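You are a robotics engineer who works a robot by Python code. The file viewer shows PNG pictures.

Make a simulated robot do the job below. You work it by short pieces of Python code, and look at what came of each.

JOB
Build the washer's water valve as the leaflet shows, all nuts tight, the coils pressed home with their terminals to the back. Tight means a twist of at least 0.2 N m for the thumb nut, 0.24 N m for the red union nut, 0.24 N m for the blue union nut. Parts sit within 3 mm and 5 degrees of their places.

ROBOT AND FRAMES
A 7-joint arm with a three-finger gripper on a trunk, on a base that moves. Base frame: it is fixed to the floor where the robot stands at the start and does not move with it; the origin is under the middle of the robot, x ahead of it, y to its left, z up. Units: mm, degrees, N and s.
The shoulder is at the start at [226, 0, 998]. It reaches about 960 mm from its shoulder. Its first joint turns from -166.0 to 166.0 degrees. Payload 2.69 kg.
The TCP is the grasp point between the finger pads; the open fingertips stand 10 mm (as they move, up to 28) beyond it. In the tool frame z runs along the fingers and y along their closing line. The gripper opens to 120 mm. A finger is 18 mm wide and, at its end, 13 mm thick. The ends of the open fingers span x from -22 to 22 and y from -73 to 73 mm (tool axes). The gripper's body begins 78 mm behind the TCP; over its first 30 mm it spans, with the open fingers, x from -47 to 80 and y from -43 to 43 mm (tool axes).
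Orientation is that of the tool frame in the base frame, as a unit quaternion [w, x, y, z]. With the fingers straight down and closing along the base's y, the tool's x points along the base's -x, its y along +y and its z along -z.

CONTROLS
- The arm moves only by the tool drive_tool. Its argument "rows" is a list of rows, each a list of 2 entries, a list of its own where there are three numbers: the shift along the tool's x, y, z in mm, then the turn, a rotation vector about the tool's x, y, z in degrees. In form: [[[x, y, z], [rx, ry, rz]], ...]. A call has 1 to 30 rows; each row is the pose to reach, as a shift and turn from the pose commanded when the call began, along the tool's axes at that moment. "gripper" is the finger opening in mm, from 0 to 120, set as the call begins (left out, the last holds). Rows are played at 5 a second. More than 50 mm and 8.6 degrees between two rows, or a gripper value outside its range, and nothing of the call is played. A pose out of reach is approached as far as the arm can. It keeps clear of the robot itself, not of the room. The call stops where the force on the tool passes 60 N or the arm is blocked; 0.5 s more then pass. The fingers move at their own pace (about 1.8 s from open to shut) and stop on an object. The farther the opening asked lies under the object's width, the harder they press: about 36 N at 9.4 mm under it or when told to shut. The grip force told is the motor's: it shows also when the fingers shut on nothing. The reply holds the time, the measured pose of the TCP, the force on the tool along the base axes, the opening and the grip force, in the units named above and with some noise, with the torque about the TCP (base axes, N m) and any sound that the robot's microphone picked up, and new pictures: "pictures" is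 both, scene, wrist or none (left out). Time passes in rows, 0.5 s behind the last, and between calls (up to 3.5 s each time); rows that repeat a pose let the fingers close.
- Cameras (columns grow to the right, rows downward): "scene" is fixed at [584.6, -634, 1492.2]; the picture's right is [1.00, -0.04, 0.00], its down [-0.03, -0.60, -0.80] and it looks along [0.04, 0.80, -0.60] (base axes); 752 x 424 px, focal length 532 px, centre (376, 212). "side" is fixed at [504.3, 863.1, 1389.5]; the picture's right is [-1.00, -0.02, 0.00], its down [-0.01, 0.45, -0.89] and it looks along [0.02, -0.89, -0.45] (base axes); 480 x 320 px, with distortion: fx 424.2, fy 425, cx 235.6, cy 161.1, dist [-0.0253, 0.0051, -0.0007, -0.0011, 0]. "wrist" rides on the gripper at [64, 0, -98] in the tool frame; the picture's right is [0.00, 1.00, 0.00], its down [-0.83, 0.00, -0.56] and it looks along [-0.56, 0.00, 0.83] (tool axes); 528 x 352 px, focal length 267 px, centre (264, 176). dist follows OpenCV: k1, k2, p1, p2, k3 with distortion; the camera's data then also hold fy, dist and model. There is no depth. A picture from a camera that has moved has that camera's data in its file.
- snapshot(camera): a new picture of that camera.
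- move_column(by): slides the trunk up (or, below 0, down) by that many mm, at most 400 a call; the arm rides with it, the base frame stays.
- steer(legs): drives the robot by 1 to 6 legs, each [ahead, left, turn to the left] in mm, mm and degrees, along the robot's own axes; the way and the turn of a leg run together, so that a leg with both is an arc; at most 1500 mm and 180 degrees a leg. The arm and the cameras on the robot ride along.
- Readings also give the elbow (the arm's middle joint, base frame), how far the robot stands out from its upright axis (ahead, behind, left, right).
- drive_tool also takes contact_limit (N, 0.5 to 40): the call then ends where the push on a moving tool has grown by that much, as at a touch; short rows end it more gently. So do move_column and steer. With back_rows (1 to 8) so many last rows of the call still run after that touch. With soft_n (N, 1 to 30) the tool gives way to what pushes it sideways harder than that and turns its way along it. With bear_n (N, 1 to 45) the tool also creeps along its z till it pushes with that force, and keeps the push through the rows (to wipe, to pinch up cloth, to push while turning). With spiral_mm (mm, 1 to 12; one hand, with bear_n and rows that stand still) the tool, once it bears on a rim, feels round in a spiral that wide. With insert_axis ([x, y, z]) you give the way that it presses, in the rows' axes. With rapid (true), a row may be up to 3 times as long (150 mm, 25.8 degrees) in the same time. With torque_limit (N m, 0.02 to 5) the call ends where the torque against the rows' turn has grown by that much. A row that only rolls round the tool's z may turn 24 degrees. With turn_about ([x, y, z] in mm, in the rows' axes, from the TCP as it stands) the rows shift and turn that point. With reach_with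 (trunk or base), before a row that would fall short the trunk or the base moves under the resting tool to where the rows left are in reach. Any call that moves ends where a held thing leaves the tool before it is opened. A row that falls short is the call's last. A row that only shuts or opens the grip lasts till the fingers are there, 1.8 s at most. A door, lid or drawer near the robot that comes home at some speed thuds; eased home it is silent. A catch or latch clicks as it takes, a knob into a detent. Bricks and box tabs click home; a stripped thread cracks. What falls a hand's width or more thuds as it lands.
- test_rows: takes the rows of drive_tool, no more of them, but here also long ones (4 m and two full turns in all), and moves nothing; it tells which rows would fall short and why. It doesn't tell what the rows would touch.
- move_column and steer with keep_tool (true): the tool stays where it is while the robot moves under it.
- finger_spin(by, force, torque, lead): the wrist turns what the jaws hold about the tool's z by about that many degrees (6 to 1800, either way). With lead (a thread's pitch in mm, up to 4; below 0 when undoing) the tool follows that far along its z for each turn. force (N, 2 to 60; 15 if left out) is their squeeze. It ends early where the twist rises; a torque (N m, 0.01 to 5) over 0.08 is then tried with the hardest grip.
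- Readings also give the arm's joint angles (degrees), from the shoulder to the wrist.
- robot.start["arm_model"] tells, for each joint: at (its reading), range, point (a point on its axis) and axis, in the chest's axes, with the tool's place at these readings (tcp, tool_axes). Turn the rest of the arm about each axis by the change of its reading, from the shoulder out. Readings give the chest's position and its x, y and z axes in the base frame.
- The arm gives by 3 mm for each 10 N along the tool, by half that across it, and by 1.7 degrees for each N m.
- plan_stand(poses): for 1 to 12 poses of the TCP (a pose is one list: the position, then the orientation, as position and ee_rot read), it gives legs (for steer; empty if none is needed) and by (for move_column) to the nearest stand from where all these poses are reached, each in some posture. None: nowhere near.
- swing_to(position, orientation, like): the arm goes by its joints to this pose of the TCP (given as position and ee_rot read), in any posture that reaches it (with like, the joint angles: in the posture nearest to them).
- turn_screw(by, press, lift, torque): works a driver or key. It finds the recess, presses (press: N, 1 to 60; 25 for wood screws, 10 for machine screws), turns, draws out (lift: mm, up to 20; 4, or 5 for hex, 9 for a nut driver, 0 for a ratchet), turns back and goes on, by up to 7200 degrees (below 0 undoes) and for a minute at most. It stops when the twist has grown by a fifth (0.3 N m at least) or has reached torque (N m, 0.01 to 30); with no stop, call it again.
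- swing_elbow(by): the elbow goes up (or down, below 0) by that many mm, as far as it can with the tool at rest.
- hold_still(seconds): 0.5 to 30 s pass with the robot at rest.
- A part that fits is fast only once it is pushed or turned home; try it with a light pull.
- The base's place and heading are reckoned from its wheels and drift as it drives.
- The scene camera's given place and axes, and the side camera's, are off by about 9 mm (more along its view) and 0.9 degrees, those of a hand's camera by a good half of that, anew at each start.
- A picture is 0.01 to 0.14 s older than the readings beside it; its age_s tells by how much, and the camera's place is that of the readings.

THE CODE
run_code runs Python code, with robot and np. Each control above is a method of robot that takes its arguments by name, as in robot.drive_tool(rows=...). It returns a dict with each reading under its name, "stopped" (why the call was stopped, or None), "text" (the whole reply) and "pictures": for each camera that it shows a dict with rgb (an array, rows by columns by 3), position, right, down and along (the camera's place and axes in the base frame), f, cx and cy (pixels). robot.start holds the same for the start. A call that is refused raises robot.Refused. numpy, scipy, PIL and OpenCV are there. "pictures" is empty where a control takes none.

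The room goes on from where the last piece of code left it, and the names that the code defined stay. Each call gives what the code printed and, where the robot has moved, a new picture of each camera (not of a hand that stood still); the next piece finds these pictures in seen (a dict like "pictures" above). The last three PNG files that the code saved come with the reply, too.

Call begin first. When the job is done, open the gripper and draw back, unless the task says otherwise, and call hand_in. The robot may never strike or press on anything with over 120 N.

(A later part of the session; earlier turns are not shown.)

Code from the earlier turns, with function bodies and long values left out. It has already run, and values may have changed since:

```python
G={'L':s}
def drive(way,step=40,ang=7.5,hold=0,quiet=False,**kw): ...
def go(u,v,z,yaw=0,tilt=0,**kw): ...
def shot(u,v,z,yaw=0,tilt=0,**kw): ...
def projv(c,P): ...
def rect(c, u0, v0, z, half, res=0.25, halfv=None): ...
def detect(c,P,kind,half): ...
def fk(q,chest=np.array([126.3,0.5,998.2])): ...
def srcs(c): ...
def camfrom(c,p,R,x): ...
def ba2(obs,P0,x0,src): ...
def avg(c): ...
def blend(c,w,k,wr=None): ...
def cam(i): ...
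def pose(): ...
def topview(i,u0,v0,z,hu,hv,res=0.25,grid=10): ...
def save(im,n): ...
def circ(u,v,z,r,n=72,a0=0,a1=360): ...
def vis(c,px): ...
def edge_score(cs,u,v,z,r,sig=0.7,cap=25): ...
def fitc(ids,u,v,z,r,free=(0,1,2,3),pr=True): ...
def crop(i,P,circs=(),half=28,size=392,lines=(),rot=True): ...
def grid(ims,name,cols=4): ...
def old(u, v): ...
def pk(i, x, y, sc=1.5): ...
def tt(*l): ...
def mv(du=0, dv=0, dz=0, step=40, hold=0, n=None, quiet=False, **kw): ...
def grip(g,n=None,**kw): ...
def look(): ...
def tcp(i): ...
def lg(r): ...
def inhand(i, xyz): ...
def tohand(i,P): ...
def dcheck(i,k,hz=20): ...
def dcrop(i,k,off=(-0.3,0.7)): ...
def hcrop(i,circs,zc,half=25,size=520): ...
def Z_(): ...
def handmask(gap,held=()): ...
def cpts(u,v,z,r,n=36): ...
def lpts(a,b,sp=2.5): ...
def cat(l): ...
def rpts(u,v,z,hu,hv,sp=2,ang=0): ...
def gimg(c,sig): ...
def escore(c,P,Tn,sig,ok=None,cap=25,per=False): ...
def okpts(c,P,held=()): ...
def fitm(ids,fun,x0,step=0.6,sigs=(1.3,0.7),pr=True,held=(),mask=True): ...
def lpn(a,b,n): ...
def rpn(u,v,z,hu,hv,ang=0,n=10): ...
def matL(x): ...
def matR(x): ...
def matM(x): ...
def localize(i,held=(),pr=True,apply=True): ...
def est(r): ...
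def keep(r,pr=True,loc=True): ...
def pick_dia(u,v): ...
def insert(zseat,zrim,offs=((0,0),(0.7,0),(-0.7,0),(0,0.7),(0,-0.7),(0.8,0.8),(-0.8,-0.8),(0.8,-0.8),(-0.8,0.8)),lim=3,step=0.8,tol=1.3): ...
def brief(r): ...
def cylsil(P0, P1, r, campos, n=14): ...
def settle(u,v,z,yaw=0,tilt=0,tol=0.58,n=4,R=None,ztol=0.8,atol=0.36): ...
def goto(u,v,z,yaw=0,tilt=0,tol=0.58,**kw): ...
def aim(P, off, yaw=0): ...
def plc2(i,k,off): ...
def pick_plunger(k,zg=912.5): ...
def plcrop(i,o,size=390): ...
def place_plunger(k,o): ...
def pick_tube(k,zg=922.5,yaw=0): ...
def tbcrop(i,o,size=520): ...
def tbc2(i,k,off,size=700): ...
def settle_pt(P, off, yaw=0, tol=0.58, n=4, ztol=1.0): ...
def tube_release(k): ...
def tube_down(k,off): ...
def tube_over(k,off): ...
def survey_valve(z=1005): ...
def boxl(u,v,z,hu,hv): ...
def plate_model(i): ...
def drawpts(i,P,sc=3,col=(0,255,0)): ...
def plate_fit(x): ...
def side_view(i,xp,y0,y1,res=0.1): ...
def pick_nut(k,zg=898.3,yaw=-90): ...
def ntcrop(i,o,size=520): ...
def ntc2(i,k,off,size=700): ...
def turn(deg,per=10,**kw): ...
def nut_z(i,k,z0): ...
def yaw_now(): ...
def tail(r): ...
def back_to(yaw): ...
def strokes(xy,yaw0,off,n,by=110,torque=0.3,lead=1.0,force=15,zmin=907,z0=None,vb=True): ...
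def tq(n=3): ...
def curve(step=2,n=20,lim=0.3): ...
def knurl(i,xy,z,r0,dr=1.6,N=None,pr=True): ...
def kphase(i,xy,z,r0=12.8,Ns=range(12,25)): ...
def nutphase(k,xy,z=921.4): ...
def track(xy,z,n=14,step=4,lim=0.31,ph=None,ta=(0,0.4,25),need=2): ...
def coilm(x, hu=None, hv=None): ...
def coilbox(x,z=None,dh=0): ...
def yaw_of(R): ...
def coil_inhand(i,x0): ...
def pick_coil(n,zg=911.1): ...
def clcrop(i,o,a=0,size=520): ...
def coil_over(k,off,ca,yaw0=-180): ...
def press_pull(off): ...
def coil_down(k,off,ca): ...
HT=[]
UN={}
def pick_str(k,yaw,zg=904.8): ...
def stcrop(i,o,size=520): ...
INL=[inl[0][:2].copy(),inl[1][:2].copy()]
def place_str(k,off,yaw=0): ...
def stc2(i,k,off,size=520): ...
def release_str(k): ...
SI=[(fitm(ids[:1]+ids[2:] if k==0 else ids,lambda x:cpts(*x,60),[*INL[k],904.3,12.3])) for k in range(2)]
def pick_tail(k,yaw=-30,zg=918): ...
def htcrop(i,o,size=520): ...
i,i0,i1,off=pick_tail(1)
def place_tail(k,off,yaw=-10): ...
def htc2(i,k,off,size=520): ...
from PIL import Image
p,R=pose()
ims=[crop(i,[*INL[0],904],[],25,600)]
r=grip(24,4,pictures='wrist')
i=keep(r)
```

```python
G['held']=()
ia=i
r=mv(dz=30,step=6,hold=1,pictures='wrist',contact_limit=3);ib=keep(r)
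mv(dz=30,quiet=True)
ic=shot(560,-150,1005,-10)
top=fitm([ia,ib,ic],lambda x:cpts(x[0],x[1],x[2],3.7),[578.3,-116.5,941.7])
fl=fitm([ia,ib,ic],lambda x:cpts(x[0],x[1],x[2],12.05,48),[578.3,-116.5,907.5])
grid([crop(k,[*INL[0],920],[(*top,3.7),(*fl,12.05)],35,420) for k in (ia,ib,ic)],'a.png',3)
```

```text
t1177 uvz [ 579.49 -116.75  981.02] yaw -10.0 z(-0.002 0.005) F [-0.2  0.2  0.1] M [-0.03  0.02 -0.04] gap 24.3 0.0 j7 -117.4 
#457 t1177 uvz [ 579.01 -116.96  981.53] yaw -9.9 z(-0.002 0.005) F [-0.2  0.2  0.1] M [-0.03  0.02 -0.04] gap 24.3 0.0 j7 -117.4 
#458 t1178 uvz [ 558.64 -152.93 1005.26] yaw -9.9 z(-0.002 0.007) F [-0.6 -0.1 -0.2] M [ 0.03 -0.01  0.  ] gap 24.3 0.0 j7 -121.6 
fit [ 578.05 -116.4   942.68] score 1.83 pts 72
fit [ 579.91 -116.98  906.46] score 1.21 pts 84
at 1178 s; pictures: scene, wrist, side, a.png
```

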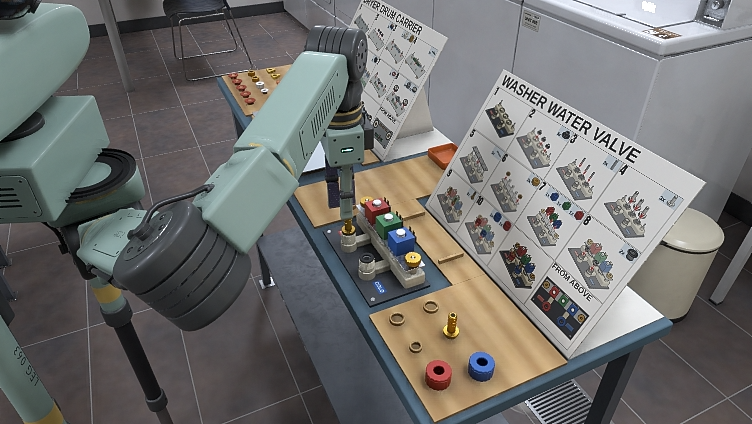

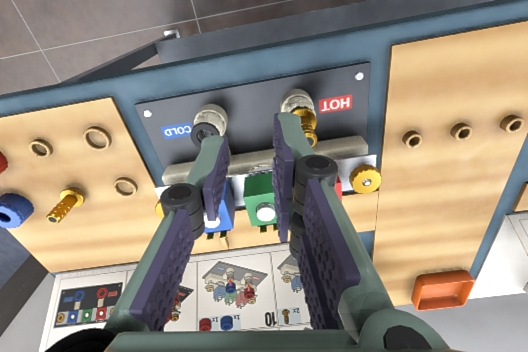

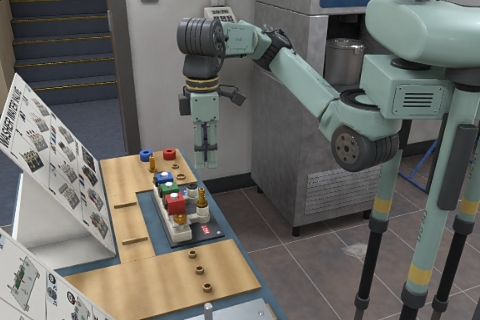

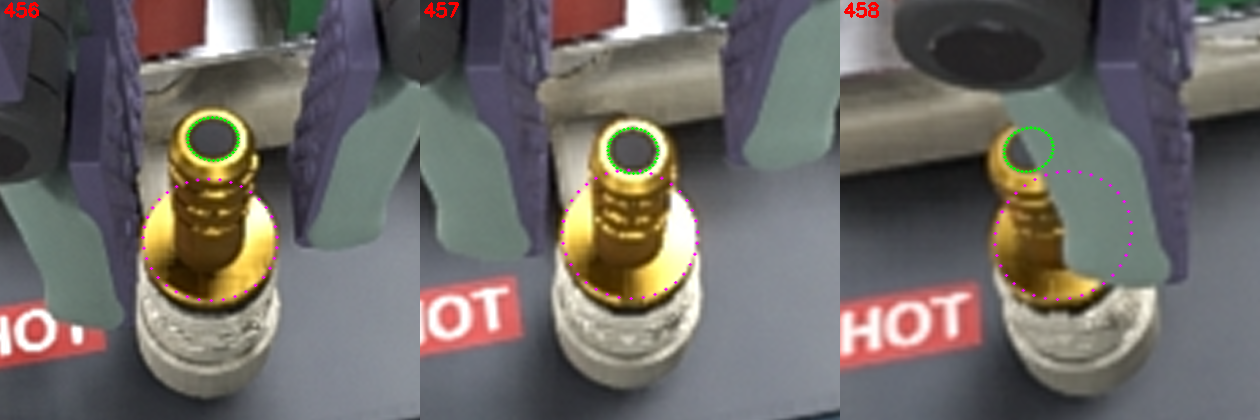

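```python
mv(dz=1012-Z_(),quiet=True)
i,i0,i1,off=pick_tail(0)
print(off)
grid([crop(i,[*HT[0][0][:2],890],[],35,420),hcrop(i0,[(off[0],off[1],off[2]-43.2,3.7)],off[2]-20,35,420),hcrop(i1,[(off[0],off[1],off[2]-43.2,3.7),(off[0],off[1],off[2]-9,12)],off[2]-20,35,420)],'a.png',3)
```

```text
#460 t1182 uvz [ 636.68 -371.21  948.64] yaw -29.8 z(0.004 -0.005) F [ 0.2  0.2 -0.4] M [ 0.01 -0.    0.02] gap 27.1 0.1 j7 -136.3 
fit [ 636.92 -371.53] score 1.89 pts 36
#463 t1185 uvz [ 636.62 -371.18  917.39] yaw -29.8 z(-0.004 -0.001) F [ 0.   1.2 -0.7] M [-0.01 -0.04 -0.03] gap 27.1 0.1 j7 -135.7 
t1186 uvz [ 636.53 -371.06  916.84] yaw -29.7 z(-0.000 0.006) F [ 0.2 -0.4 -1.1] M [ 0.02 -0.01 -0.03] gap 11.7 13.2 j7 -135.9 
#464 t1186 uvz [ 636.36 -371.17  917.34] yaw -29.8 z(-0.000 0.007) F [ 0.2 -0.4 -1.1] M [ 0.02 -0.01 -0.03] gap 11.7 13.2 j7 -135.9 
t1188 uvz [ 636.52 -371.66  932.27] yaw -29.9 z(-0.000 0.007) F [-0.4  0.6 -0.4] M [ 0.02 -0.03  0.  ] gap 11.7 13.5 j7 -136.2 
bottom in hand [-0.9  -0.3  51.64]
fit [-0.49  0.93] score 1.35 pts 36
(np.float64(-0.4895370483398437), np.float64(0.9274124145507812), np.float64(51.636672071920366))
at 1188 s; pictures: scene, wrist, side, a.png
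```

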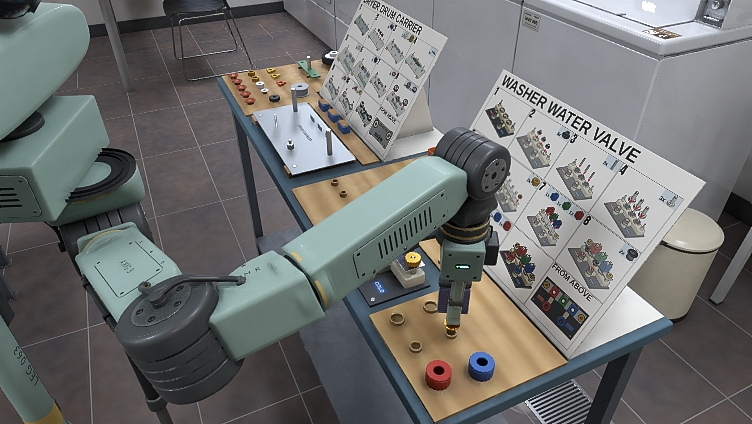

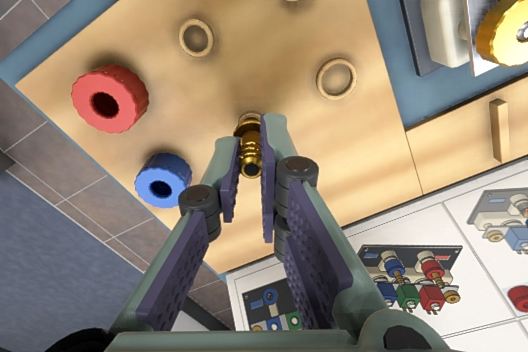

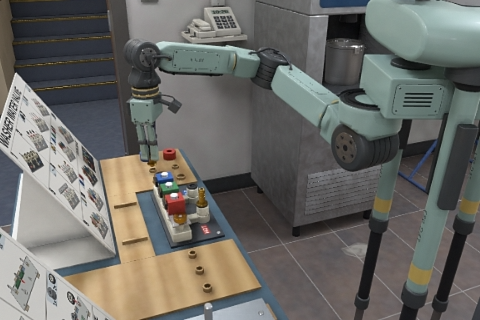

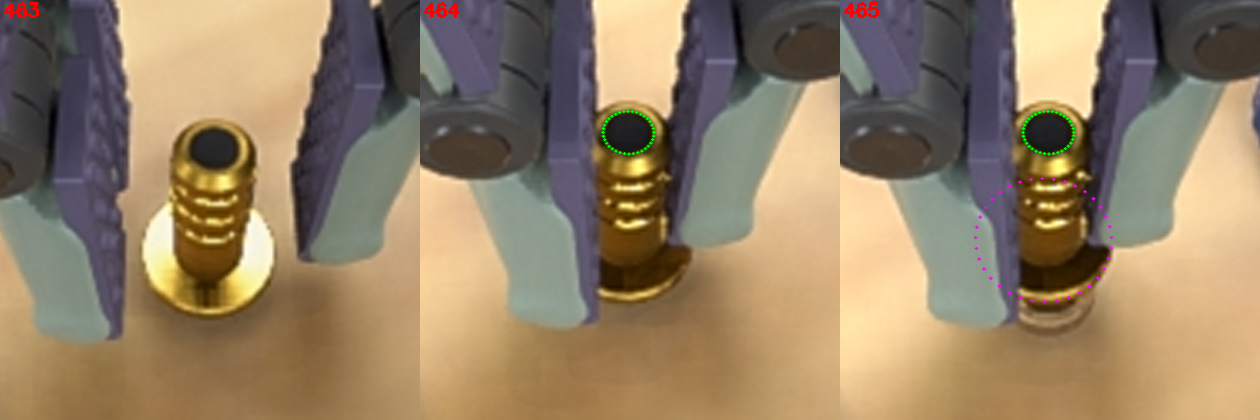

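```python
i,j=place_tail(1,off)
grid([crop(i,[*INL[1],910],[(*SI[1][:3],12.2)],30,600),crop(j,[*INL[1],910],[],30,600)],'a.png',2)
```

```text
#467 t1192 uvz [ 577.08 -198.08  960.1 ] yaw -10.3 z(-0.001 -0.001) F [ 0.3  0.4 -0.3] M [-0.02 -0.01 -0.02] gap 11.7 12.8 j7 -127.1 
#467 t1192 uvz [ 577.08 -198.08  960.1 ] yaw -10.3 z(-0.001 -0.001) F [ 0.3  0.4 -0.3] M [-0.02 -0.01 -0.02] gap 11.7 12.8 j7 -127.1 
  held point at [ 577.68 -197.31  908.46]
#468 t1196 uvz [ 576.27 -197.54  949.87] yaw -10.3 z(-0.002 -0.001) F [-0.9  0.2 -0.1] M [-0.02 -0.01 -0.04] gap 11.7 13.3 j7 -126.7 STOP:stopped in row 17: contact
[ 576.81 -196.76  898.23]
at 1196 s; pictures: scene, wrist, side, a.png
```

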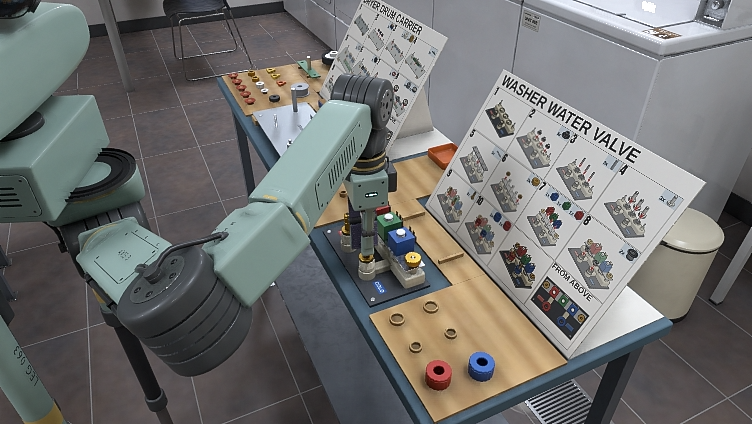

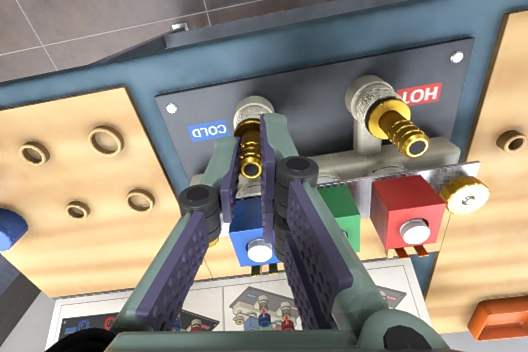

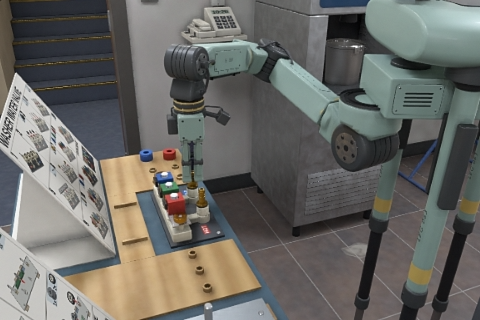

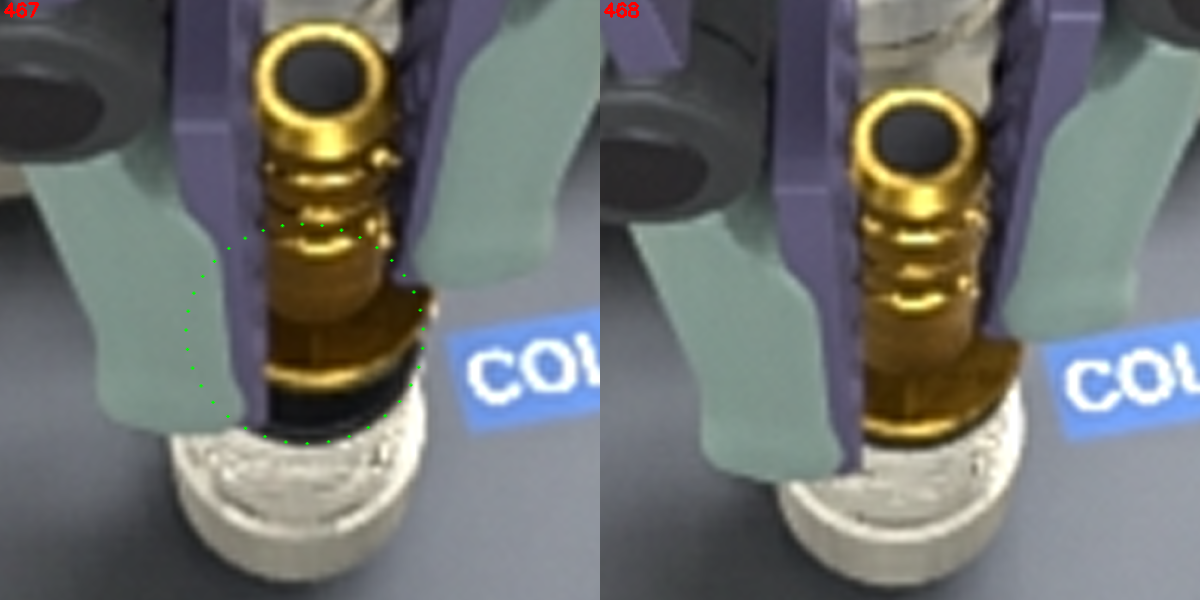

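```python
p,R=pose()
r=drive([(p+np.array([1,0.6,0.]),R)],step=2,hold=2,pictures='wrist',contact_limit=4);i=keep(r);print(inhand(i,off))
ims=[crop(i,[*INL[1],904],[],25,600)]
r=grip(24,4,pictures='wrist');i=keep(r)
ims.append(crop(i,[*INL[1],904],[],25,600))
grid(ims,'a.png',2)
```

```text
t1197 uvz [ 577.5  -196.9   949.38] yaw -10.3 z(-0.003 -0.001) F [-0.3 -0.2  0.2] M [-0.01  0.05 -0.01] gap 11.7 13.0 j7 -126.7 
#469 t1197 uvz [ 577.51 -196.96  949.96] yaw -10.3 z(-0.003 -0.001) F [-0.3 -0.2  0.2] M [-0.01  0.05 -0.01] gap 11.7 13.0 j7 -126.7 
[ 578.02 -196.17  898.32]
t1198 uvz [ 577.5  -196.9   949.38] yaw -10.3 z(-0.003 -0.001) F [-0.1  0.1 -0.8] M [-0.   -0.01 -0.01] gap 23.8 0.0 j7 -126.7 
#470 t1198 uvz [ 577.52 -196.96  949.95] yaw -10.3 z(-0.003 -0.001) F [-0.1  0.1 -0.8] M [-0.   -0.01 -0.01] gap 23.8 0.0 j7 -126.7
at 1198 s; pictures: scene, wrist, side, a.png
```

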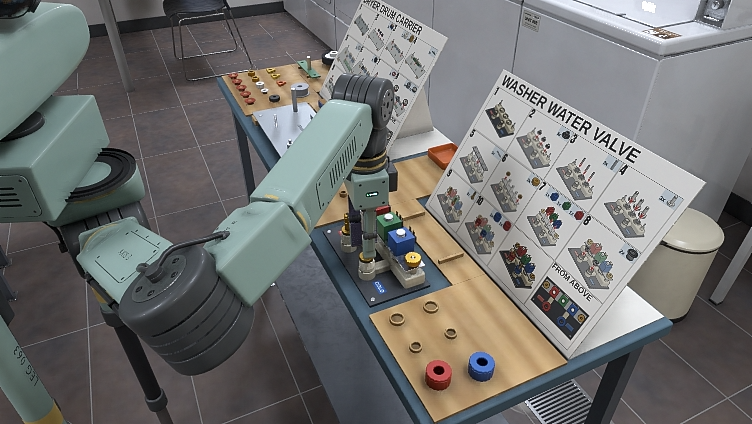

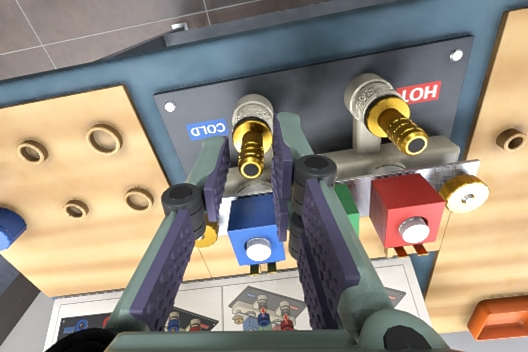

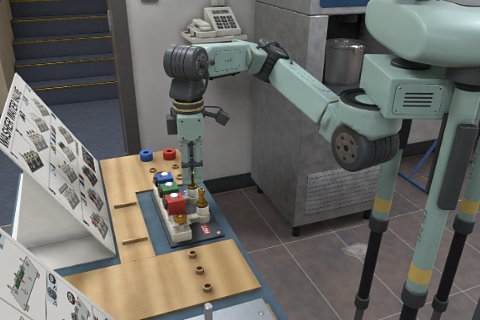

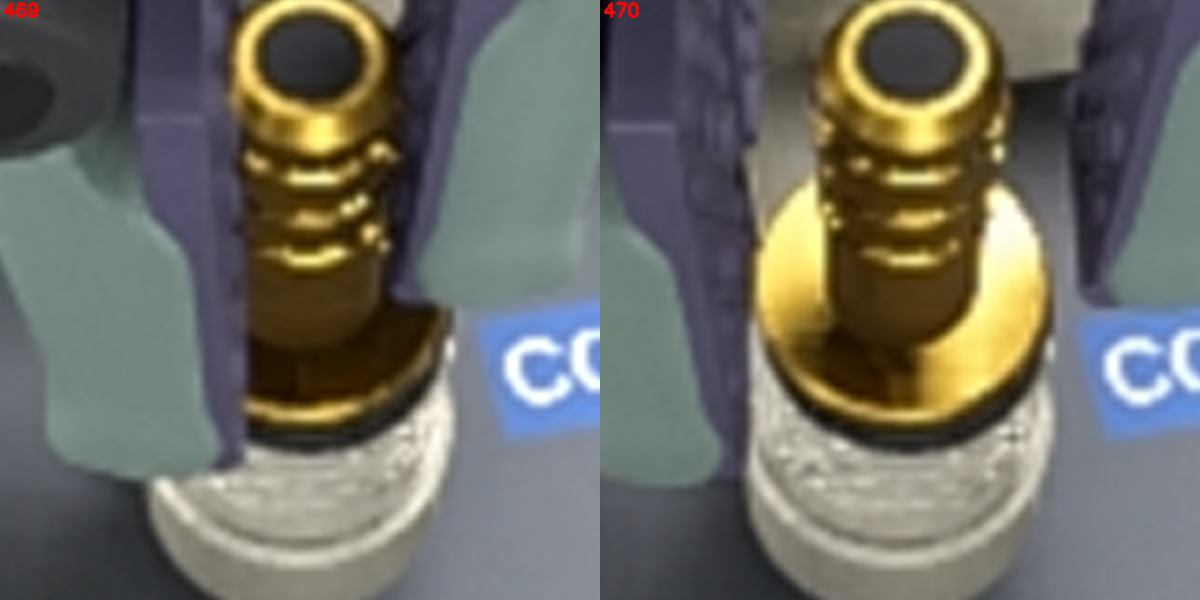

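```python
G['held']=()
ids=[i]
r=mv(dz=30,step=6,hold=1,pictures='wrist',contact_limit=3);ids.append(keep(r))
mv(dz=20,quiet=True,gripper=100,hold=6)
for (u,v,z,y) in [(578,-156,995,-10),(578,-156,995,-90),(578,-156,995,-170),(578,-156,995,-260)]:
    ids.append(shot(u,v,z,y))
ids=[457]+ids
TT=[]
for k in (0,1):
    top=fitm(ids,lambda x:cpts(x[0],x[1],x[2],3.7),[*INL[k],942])
    fl=fitm(ids,lambda x:cpts(x[0],x[1],x[2],12.05,48),[*INL[k],907.3])
    TT.append((top,fl))
grid([crop(k,[*INL[m],920],[(*TT[m][0],3.7),(*TT[m][1],12.05)],35,330) for m in (0,1) for k in ids[-4:]],'a.png',4)
```

```text
t1200 uvz [ 577.37 -196.78  978.98] yaw -10.2 z(-0.002 -0.001) F [ 0.1 -0.2  0.6] M [ 0.   -0.02 -0.02] gap 23.8 0.0 j7 -127.3 
#471 t1200 uvz [ 577.22 -196.89  979.2 ] yaw -10.2 z(-0.002 -0.001) F [ 0.1 -0.2  0.6] M [ 0.   -0.02 -0.02] gap 23.8 0.0 j7 -127.3 
#472 t1202 uvz [ 576.95 -155.3   994.89] yaw -9.8 z(-0.003 0.001) F [ 1.  -0.6 -0.2] M [-0.01  0.   -0.02] gap 100.0 0.0 j7 -122.0 
#473 t1205 uvz [ 578.75 -156.56  995.14] yaw -90.1 z(0.004 0.001) F [ 0.7 -0.6  0.9] M [-0.03  0.04  0.02] gap 100.0 0.1 j7 -43.4 
#474 t1208 uvz [ 577.05 -155.88  995.87] yaw -169.9 z(0.001 -0.003) F [-0.1 -0.5  0.2] M [-0.03  0.01  0.02] gap 100.0 0.1 j7 36.1 
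#475 t1211 uvz [ 578.02 -156.    994.82] yaw 99.9 z(-0.001 -0.001) F [0.8 0.1 0. ] M [-0.01  0.01  0.  ] gap 100.0 0.2 j7 125.5 
fit [ 578.53 -116.57  941.85] score 1.37 pts 252
fit [ 578.97 -116.37  907.27] score 1.08 pts 329
fit [ 577.93 -196.3   942.  ] score 1.31 pts 252
fit [ 577.93 -196.59  907.59] score 1.06 pts 308
at 1211 s; pictures: scene, wrist, side, a.png
```

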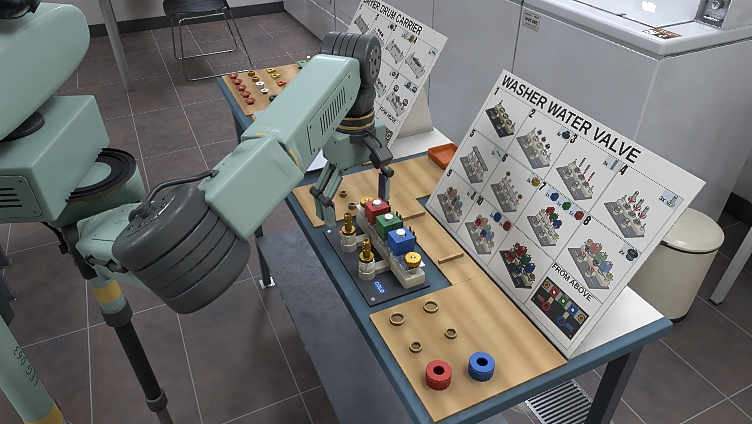

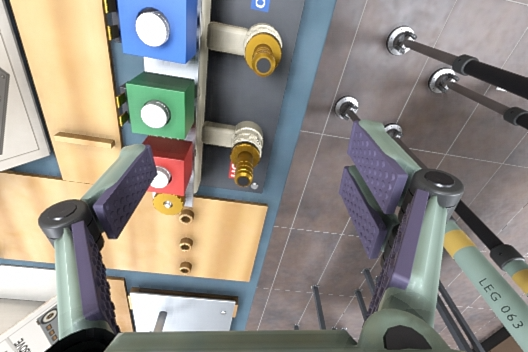

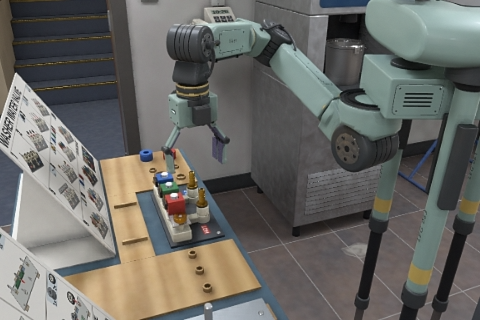

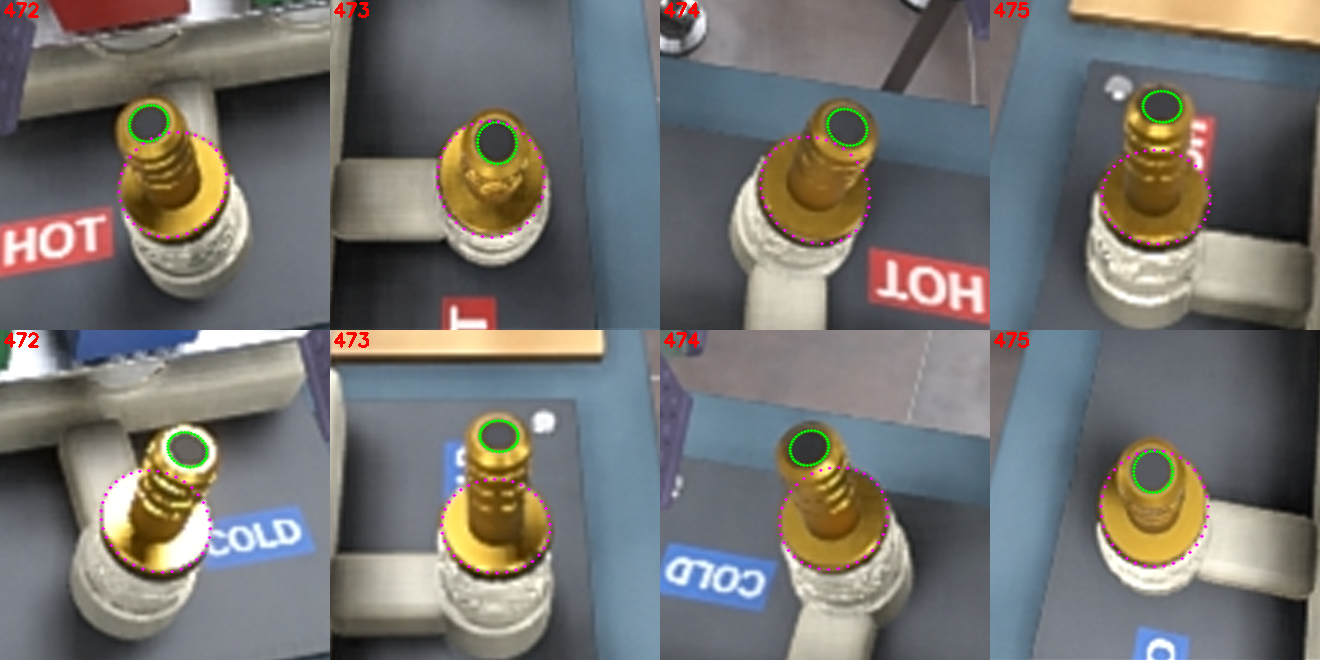

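```python
print(UN)
def hover_union(col,yaw=-170):
    a,b=UN[col];u,v=(a[:2]+b[:2])/2
    mv(dz=1015-Z_(),quiet=True)
    go(u,v,1015,yaw,quiet=True,gripper=48,hold=3)
    i=goto(u,v,935,yaw)
    a=fitm([i],lambda x:cpts(x[0],x[1],887.3,7.25),[u,v])
    if np.hypot(a[0]-u,a[1]-v)>1.8: raise RuntimeError('not there')
    u,v=(a+[u,v])/2
    return i,u,v
i,u_,v_=hover_union('red')
grid([crop(i,[u_,v_,880],[(u_,v_,887.3,7.25),(u_,v_,887.3,17.35),(u_,v_,865.7,17.35)],35,600),crop(i,[u_,v_,880],[],35,600)],'a.png',2)
```

```text
{'blue': (array([ 639.73, -446.51,  887.34,    7.25]), array([ 639.73, -446.47,  887.47,   17.27])), 'red': (array([ 578.46, -433.14,  887.26,    7.25]), array([ 578.41, -433.23,  887.12,   17.4 ]))}
#478 t1216 uvz [ 578.23 -433.1   934.72] yaw -169.7 z(0.003 -0.002) F [-0.2  0.2 -0.5] M [ 0.   -0.02  0.  ] gap 47.8 0.1 j7 -4.6 
fit [ 578.44 -432.8 ] score 1.19 pts 36
at 1217 s; pictures: scene, wrist, side, a.png
```

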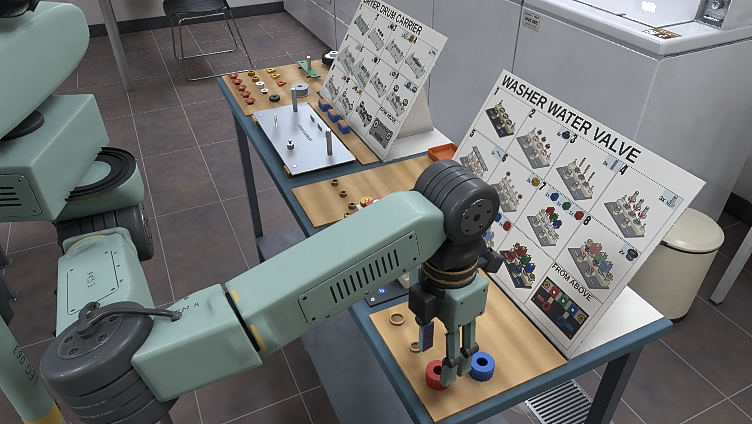

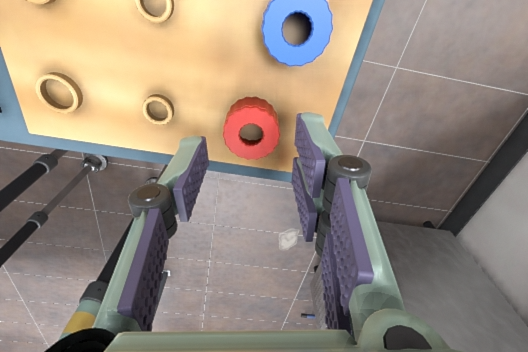

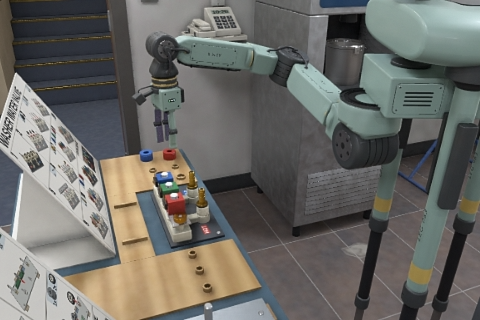

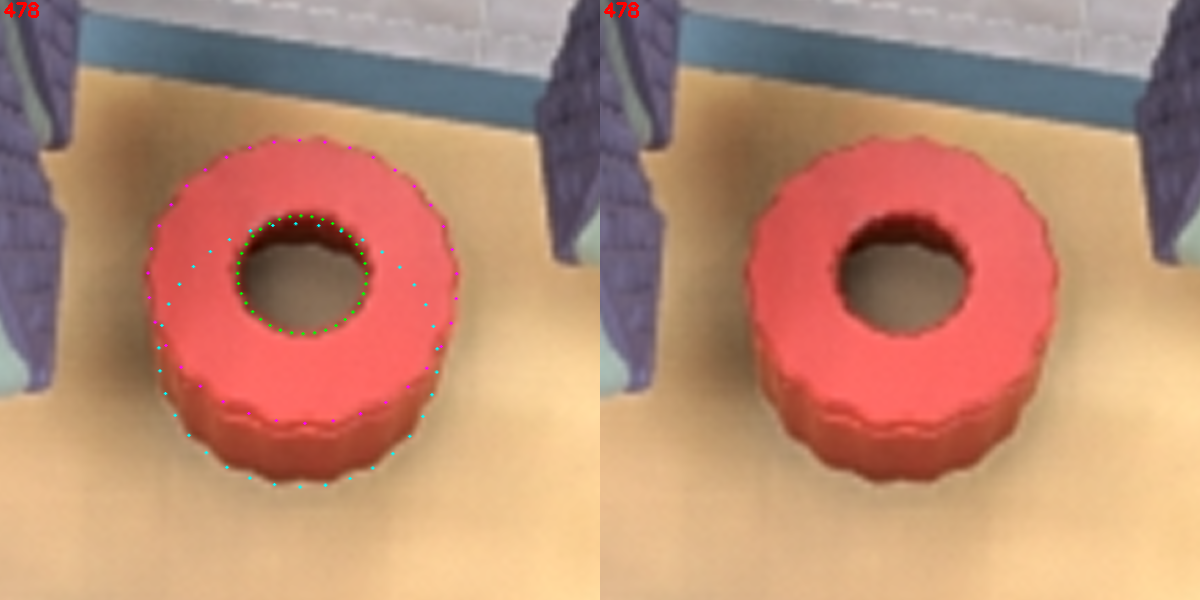

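```python
def grab_union(u,v,yaw=-170,zg=901.5):
    i=goto(u,v,zg,yaw,step=6,contact_limit=4)
    r=grip(29,4,pictures='wrist');i0=keep(r)
    assert r['grip_force']>3
    zb=tohand(i0,[u,v,865.7])[2]
    G['held']=((0,0,zb-22,zb,18),)
    r=mv(dz=16,step=4,hold=1,pictures='wrist',contact_limit=8);i1=keep(r,False)
    print('bottom in hand',tohand(i0,[u,v,865.7]))
    h=fitm([i1],lambda x:cpts(*inhand(i1,[x[0],x[1],zb-21.6]),7.25),[0,0.5],mask=False,step=0.3)
    return i,i0,i1,(h[0],h[1],zb)
i,i0,i1,off=grab_union(u_,v_)
print(off)
grid([crop(i,[u_,v_,880],[],35,420)]+[hcrop(k,[(off[0],off[1],off[2]-21.6,7.25),(off[0],off[1],off[2]-21.6,17.35),(off[0],off[1],off[2],17.35)],off[2]-12,35,420) for k in (i0,i1)],'a.png',3)
```

```text
#480 t1219 uvz [ 578.65 -432.75  902.21] yaw -170.2 z(0.002 -0.001) F [ 0.7  0.2 -0.3] M [-0.01  0.02 -0.01] gap 47.8 0.0 j7 -3.5 
t1220 uvz [ 578.43 -432.61  902.66] yaw -170.2 z(-0.006 0.002) F [0.1 0.2 0.1] M [0.02 0.   0.01] gap 34.1 16.2 j7 -3.6 
#481 t1220 uvz [ 578.36 -432.89  902.02] yaw -170.2 z(-0.006 0.002) F [0.1 0.2 0.1] M [0.02 0.   0.01] gap 34.1 16.2 j7 -3.6 
t1221 uvz [ 578.92 -432.51  919.13] yaw -170.1 z(-0.005 0.003) F [ 0.7 -0.1 -0.5] M [ 0.01 -0.04  0.01] gap 34.1 17.0 j7 -4.0 
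bottom in hand [ 0.24  0.23 36.32]
fit [-0.05 -0.13] score 0.93 pts 36
(np.float64(-0.04777107238769534), np.float64(-0.13118057250976584), np.float64(36.31814203309028))
at 1221 s; pictures: scene, wrist, side, a.png
```

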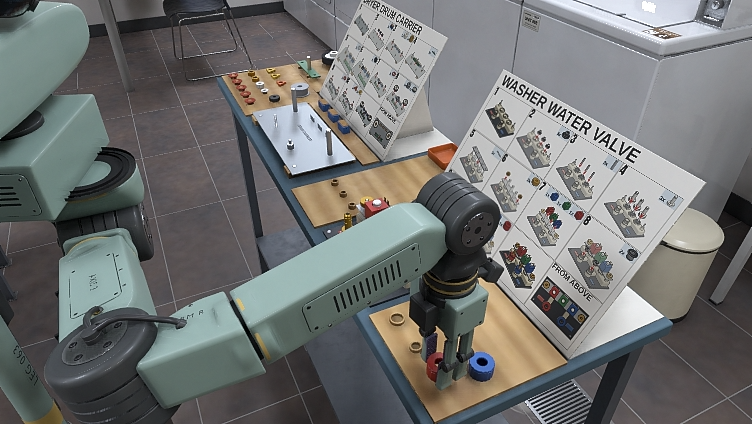

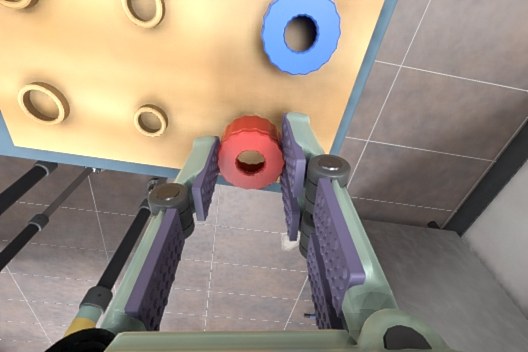

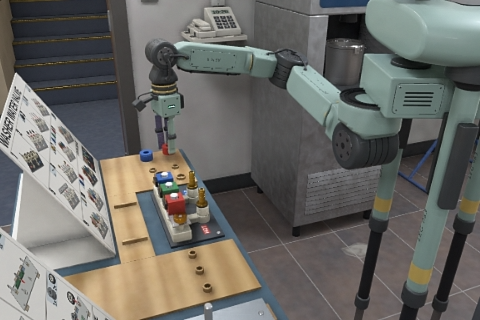

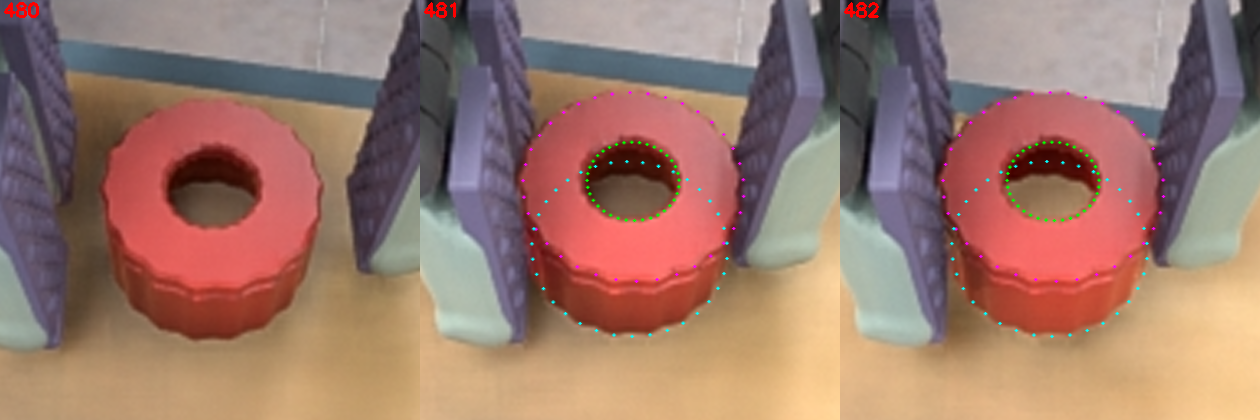

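```python
zb=off[2]
for k in (i0,i1):
    h=fitm([k],lambda x:cpts(*inhand(k,[x[0],x[1],zb-21.6]),x[2]),[-0.2,0.2,7.7],mask=False,step=0.3)
    h2=fitm([k],lambda x:cpts(*inhand(k,[x[0],x[1],zb-21.6]),x[2],72),[-0.2,0.2,17.3],mask=False,step=0.3)
grid([hcrop(i1,[(h[0],h[1],zb-21.6,h[2]),(h2[0],h2[1],zb-21.6,h2[2])],zb-16,24,640),hcrop(i1,[],zb-16,24,640)],'a.png',2)
```

```text
fit [-0.15  0.14  7.57] score 1.21 pts 36
fit [ 0.08  0.33 17.06] score 0.75 pts 72
fit [-0.04  0.05  7.65] score 0.99 pts 36
fit [-0.16  0.41 17.23] score 0.84 pts 72
at 1221 s; pictures: a.png
```

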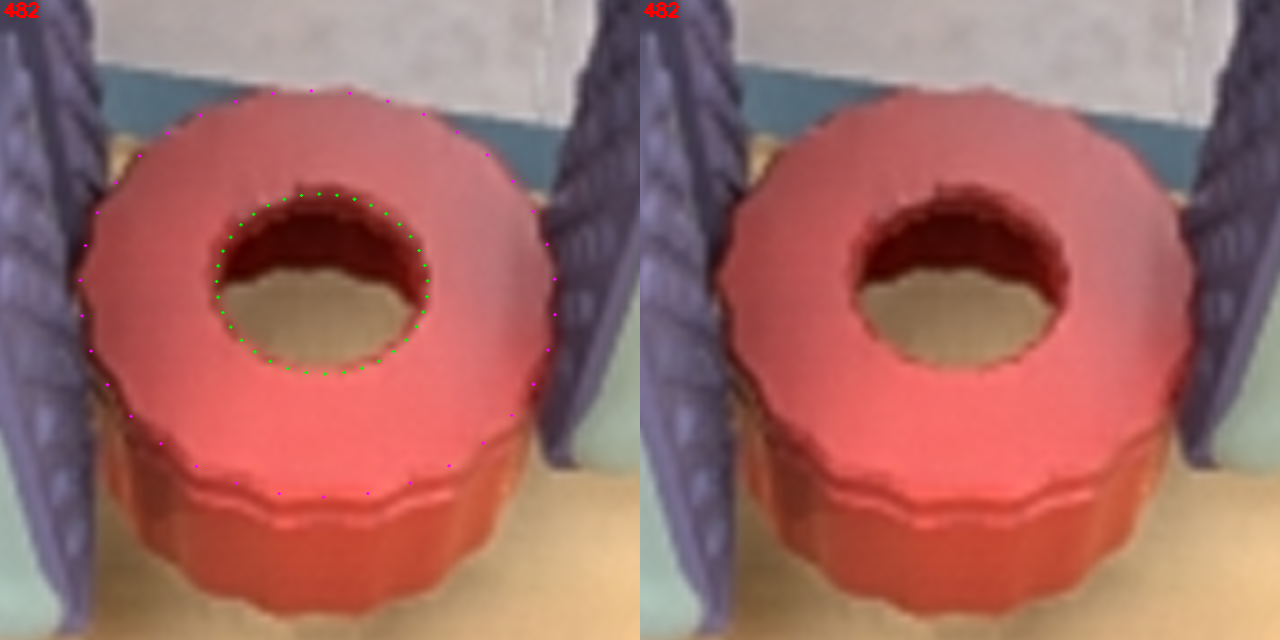

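```python
off=(0.0,0.2,zb)
def over_union(k,off,yaw=-165):
    mv(dz=1015-Z_(),quiet=True)
    xy=0.5*TT[k][0][:2]+0.5*INL[k]
    t_=aim([*xy,948],off,yaw)
    go(t_[0],t_[1],1015,yaw,quiet=True)
    i=goto(*t_,yaw,step=10);i=settle_pt([*xy,948],off)
    r=mv(dz=-22,n=11,hold=1,contact_limit=2,pictures='wrist',quiet=True);keep(r)
    assert not r['stopped']
    j=settle_pt([*xy,926],off)
    return xy,i,j
xy,i,j=over_union(0,off)
grid([crop(k,[*xy,940],[(*TT[0][0],3.7),(*inhand(k,[off[0],off[1],zb-21.6]),7.7)],35,600) for k in (i,j)],'a.png',2)
```

```text
!! large loc shift [ 0.06  0.01  1.47 -0.03  0.05 -0.1 ]
!! large loc shift [-0.41  0.2   1.27  0.    0.07  0.07]
#485 t1227 uvz [ 578.07 -116.1   983.84] yaw -164.8 z(-0.004 0.004) F [-0.7  0.3 -0.3] M [-0.01 -0.01  0.03] gap 34.1 16.8 j7 37.2 
#485 t1227 uvz [ 578.07 -116.1   983.84] yaw -164.8 z(-0.004 0.004) F [-0.7  0.3 -0.3] M [-0.01 -0.01  0.03] gap 34.1 16.8 j7 37.2 
  held point at [ 578.   -116.15  947.52]
#486 t1229 uvz [ 579.72 -115.58  962.96] yaw -164.8 z(-0.004 0.005) F [ 0.6 -0.1 -0.1] M [-0.04 -0.03  0.01] gap 34.1 16.7 j7 37.8 
!! large loc shift [ 0.38 -0.17  1.53 -0.26 -0.12 -0.47]
!! large loc shift [ 0.15  0.03  1.48 -0.07  0.   -0.06]
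#488 t1230 uvz [ 578.64 -116.96  962.92] yaw -164.9 z(-0.003 0.006) F [0.3 0.7 0.3] M [ 0.   -0.02  0.02] gap 34.1 17.0 j7 37.7 
  held point at [ 578.57 -116.94  926.6 ]
at 1230 s; pictures: scene, wrist, side, a.png
```

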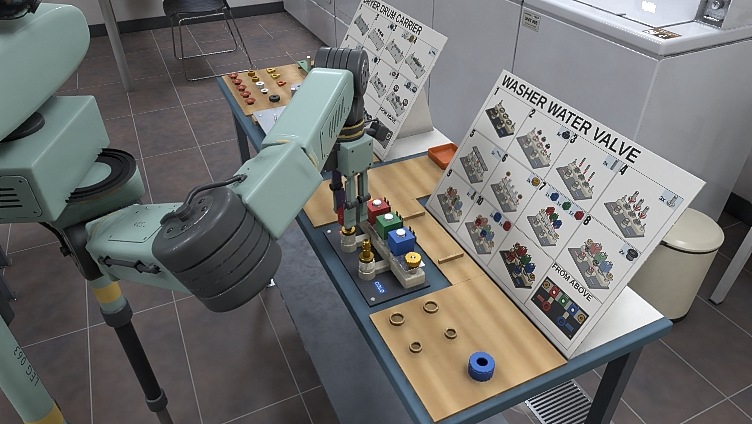

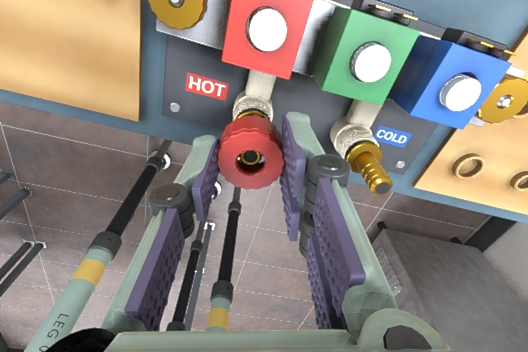

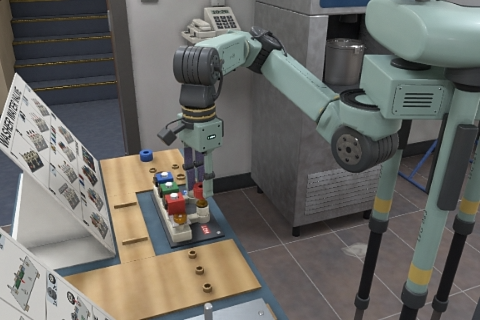

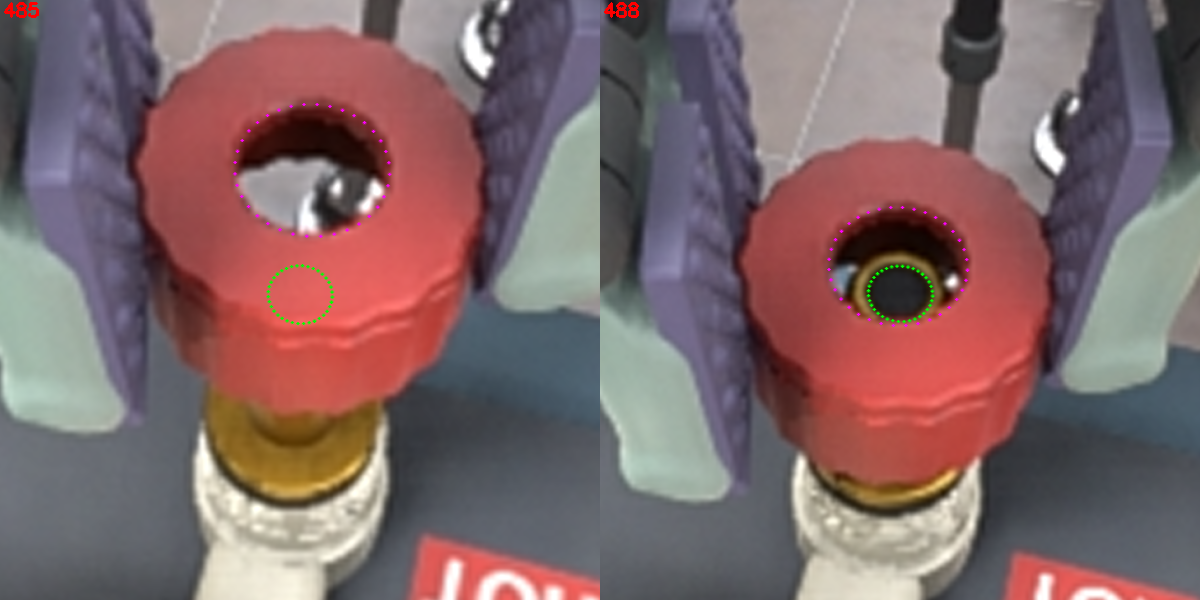

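```python
r=mv(dz=-16,n=16,hold=1,contact_limit=2,pictures='wrist',quiet=True);i=keep(r);print(inhand(i,off))
if not r['stopped']:
    j=settle_pt([*INL[0],910],off)
else: j=i
grid([crop(k,[*xy,920],[(*TT[0][0],3.7),(*inhand(k,[off[0],off[1],zb-21.6]),7.7)],35,600) for k in (i,j)],'a.png',2)
```

```text
!! large loc shift [ 0.57  0.48  1.53 -0.11 -0.02 -0.19]
#489 t1234 uvz [ 578.96 -116.68  946.51] yaw -164.8 z(-0.004 0.005) F [-0.2 -0.9  0.4] M [-0.02 -0.02  0.  ] gap 34.1 16.2 j7 38.2 
[ 578.85 -116.7   910.19]
!! large loc shift [ 0.45  0.31  1.31 -0.05 -0.01 -0.06]
#490 t1235 uvz [ 577.92 -116.25  946.5 ] yaw -164.8 z(-0.003 0.005) F [-0.6 -0.2 -1.3] M [-0.02  0.02 -0.05] gap 34.1 16.9 j7 38.3 
  held point at [ 577.86 -116.26  910.18]
at 1235 s; pictures: scene, wrist, side, a.png
```

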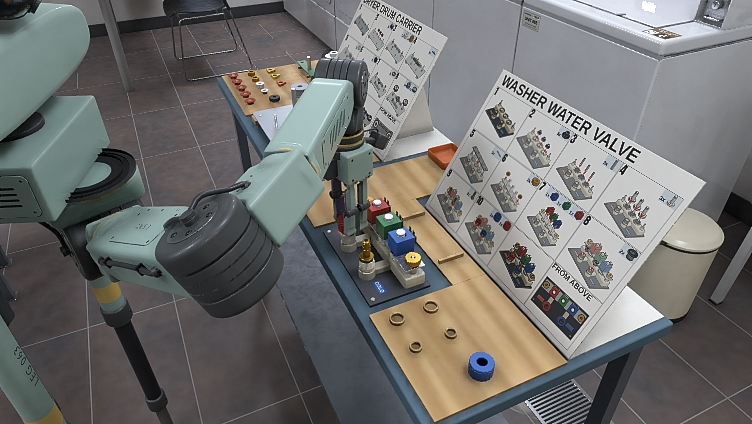

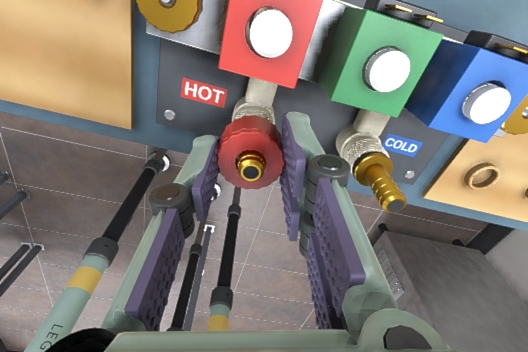

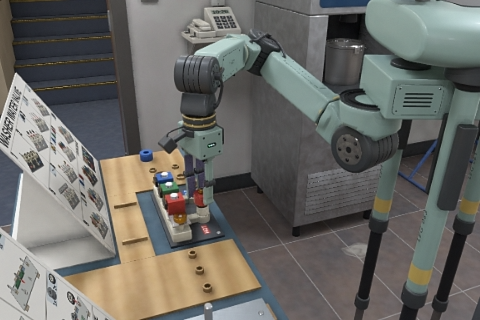

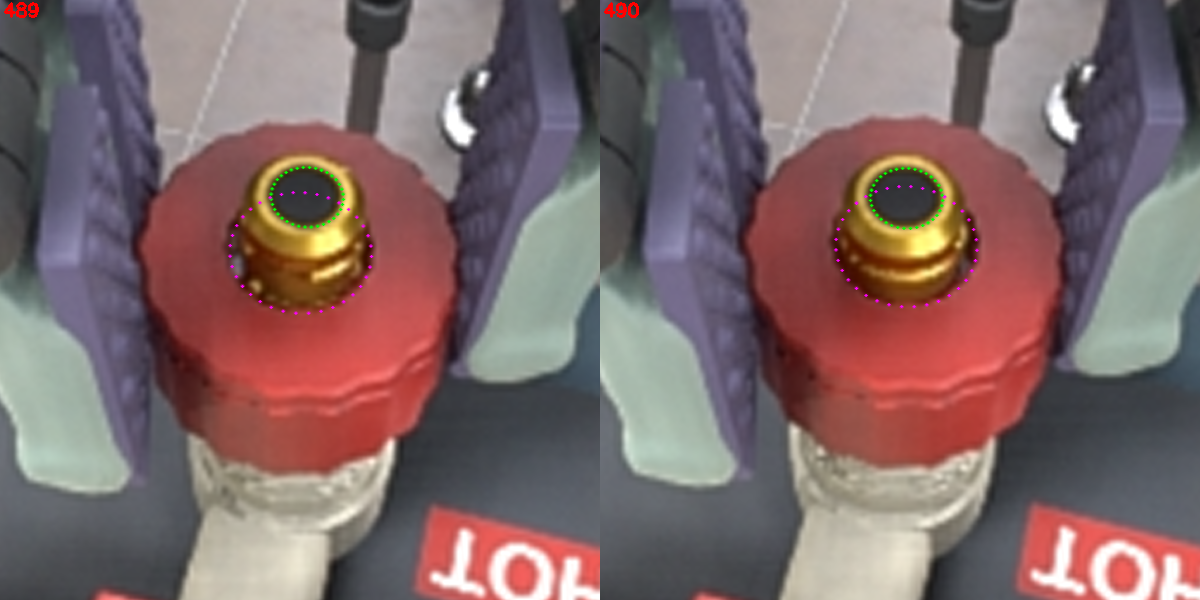

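```python
r=mv(dz=-22,n=28,contact_limit=3,pictures='wrist',quiet=True);i=keep(r);print(inhand(i,off));print(tail(r))
grid([crop(i,[*xy,910],[(*TT[0][0],3.7),(*inhand(i,[off[0],off[1],zb-21.6]),7.7)],35,600)],'a.png',1)
```

```text
#491 t1239 uvz [ 577.85 -116.27  933.42] yaw -164.8 z(-0.002 0.005) F [-0.8  1.4  0.3] M [ 0.02 -0.02 -0.01] gap 34.1 17.0 j7 38.6 STOP:stopped in row 20: contact
[ 577.81 -116.27  897.1 ]
stopped in row 20: the force on the tool changed by as much as was asked; the commanded pose now lies on the row's line, as far along as the tool got
at 1239 s; pictures: scene, wrist, side, a.png
```

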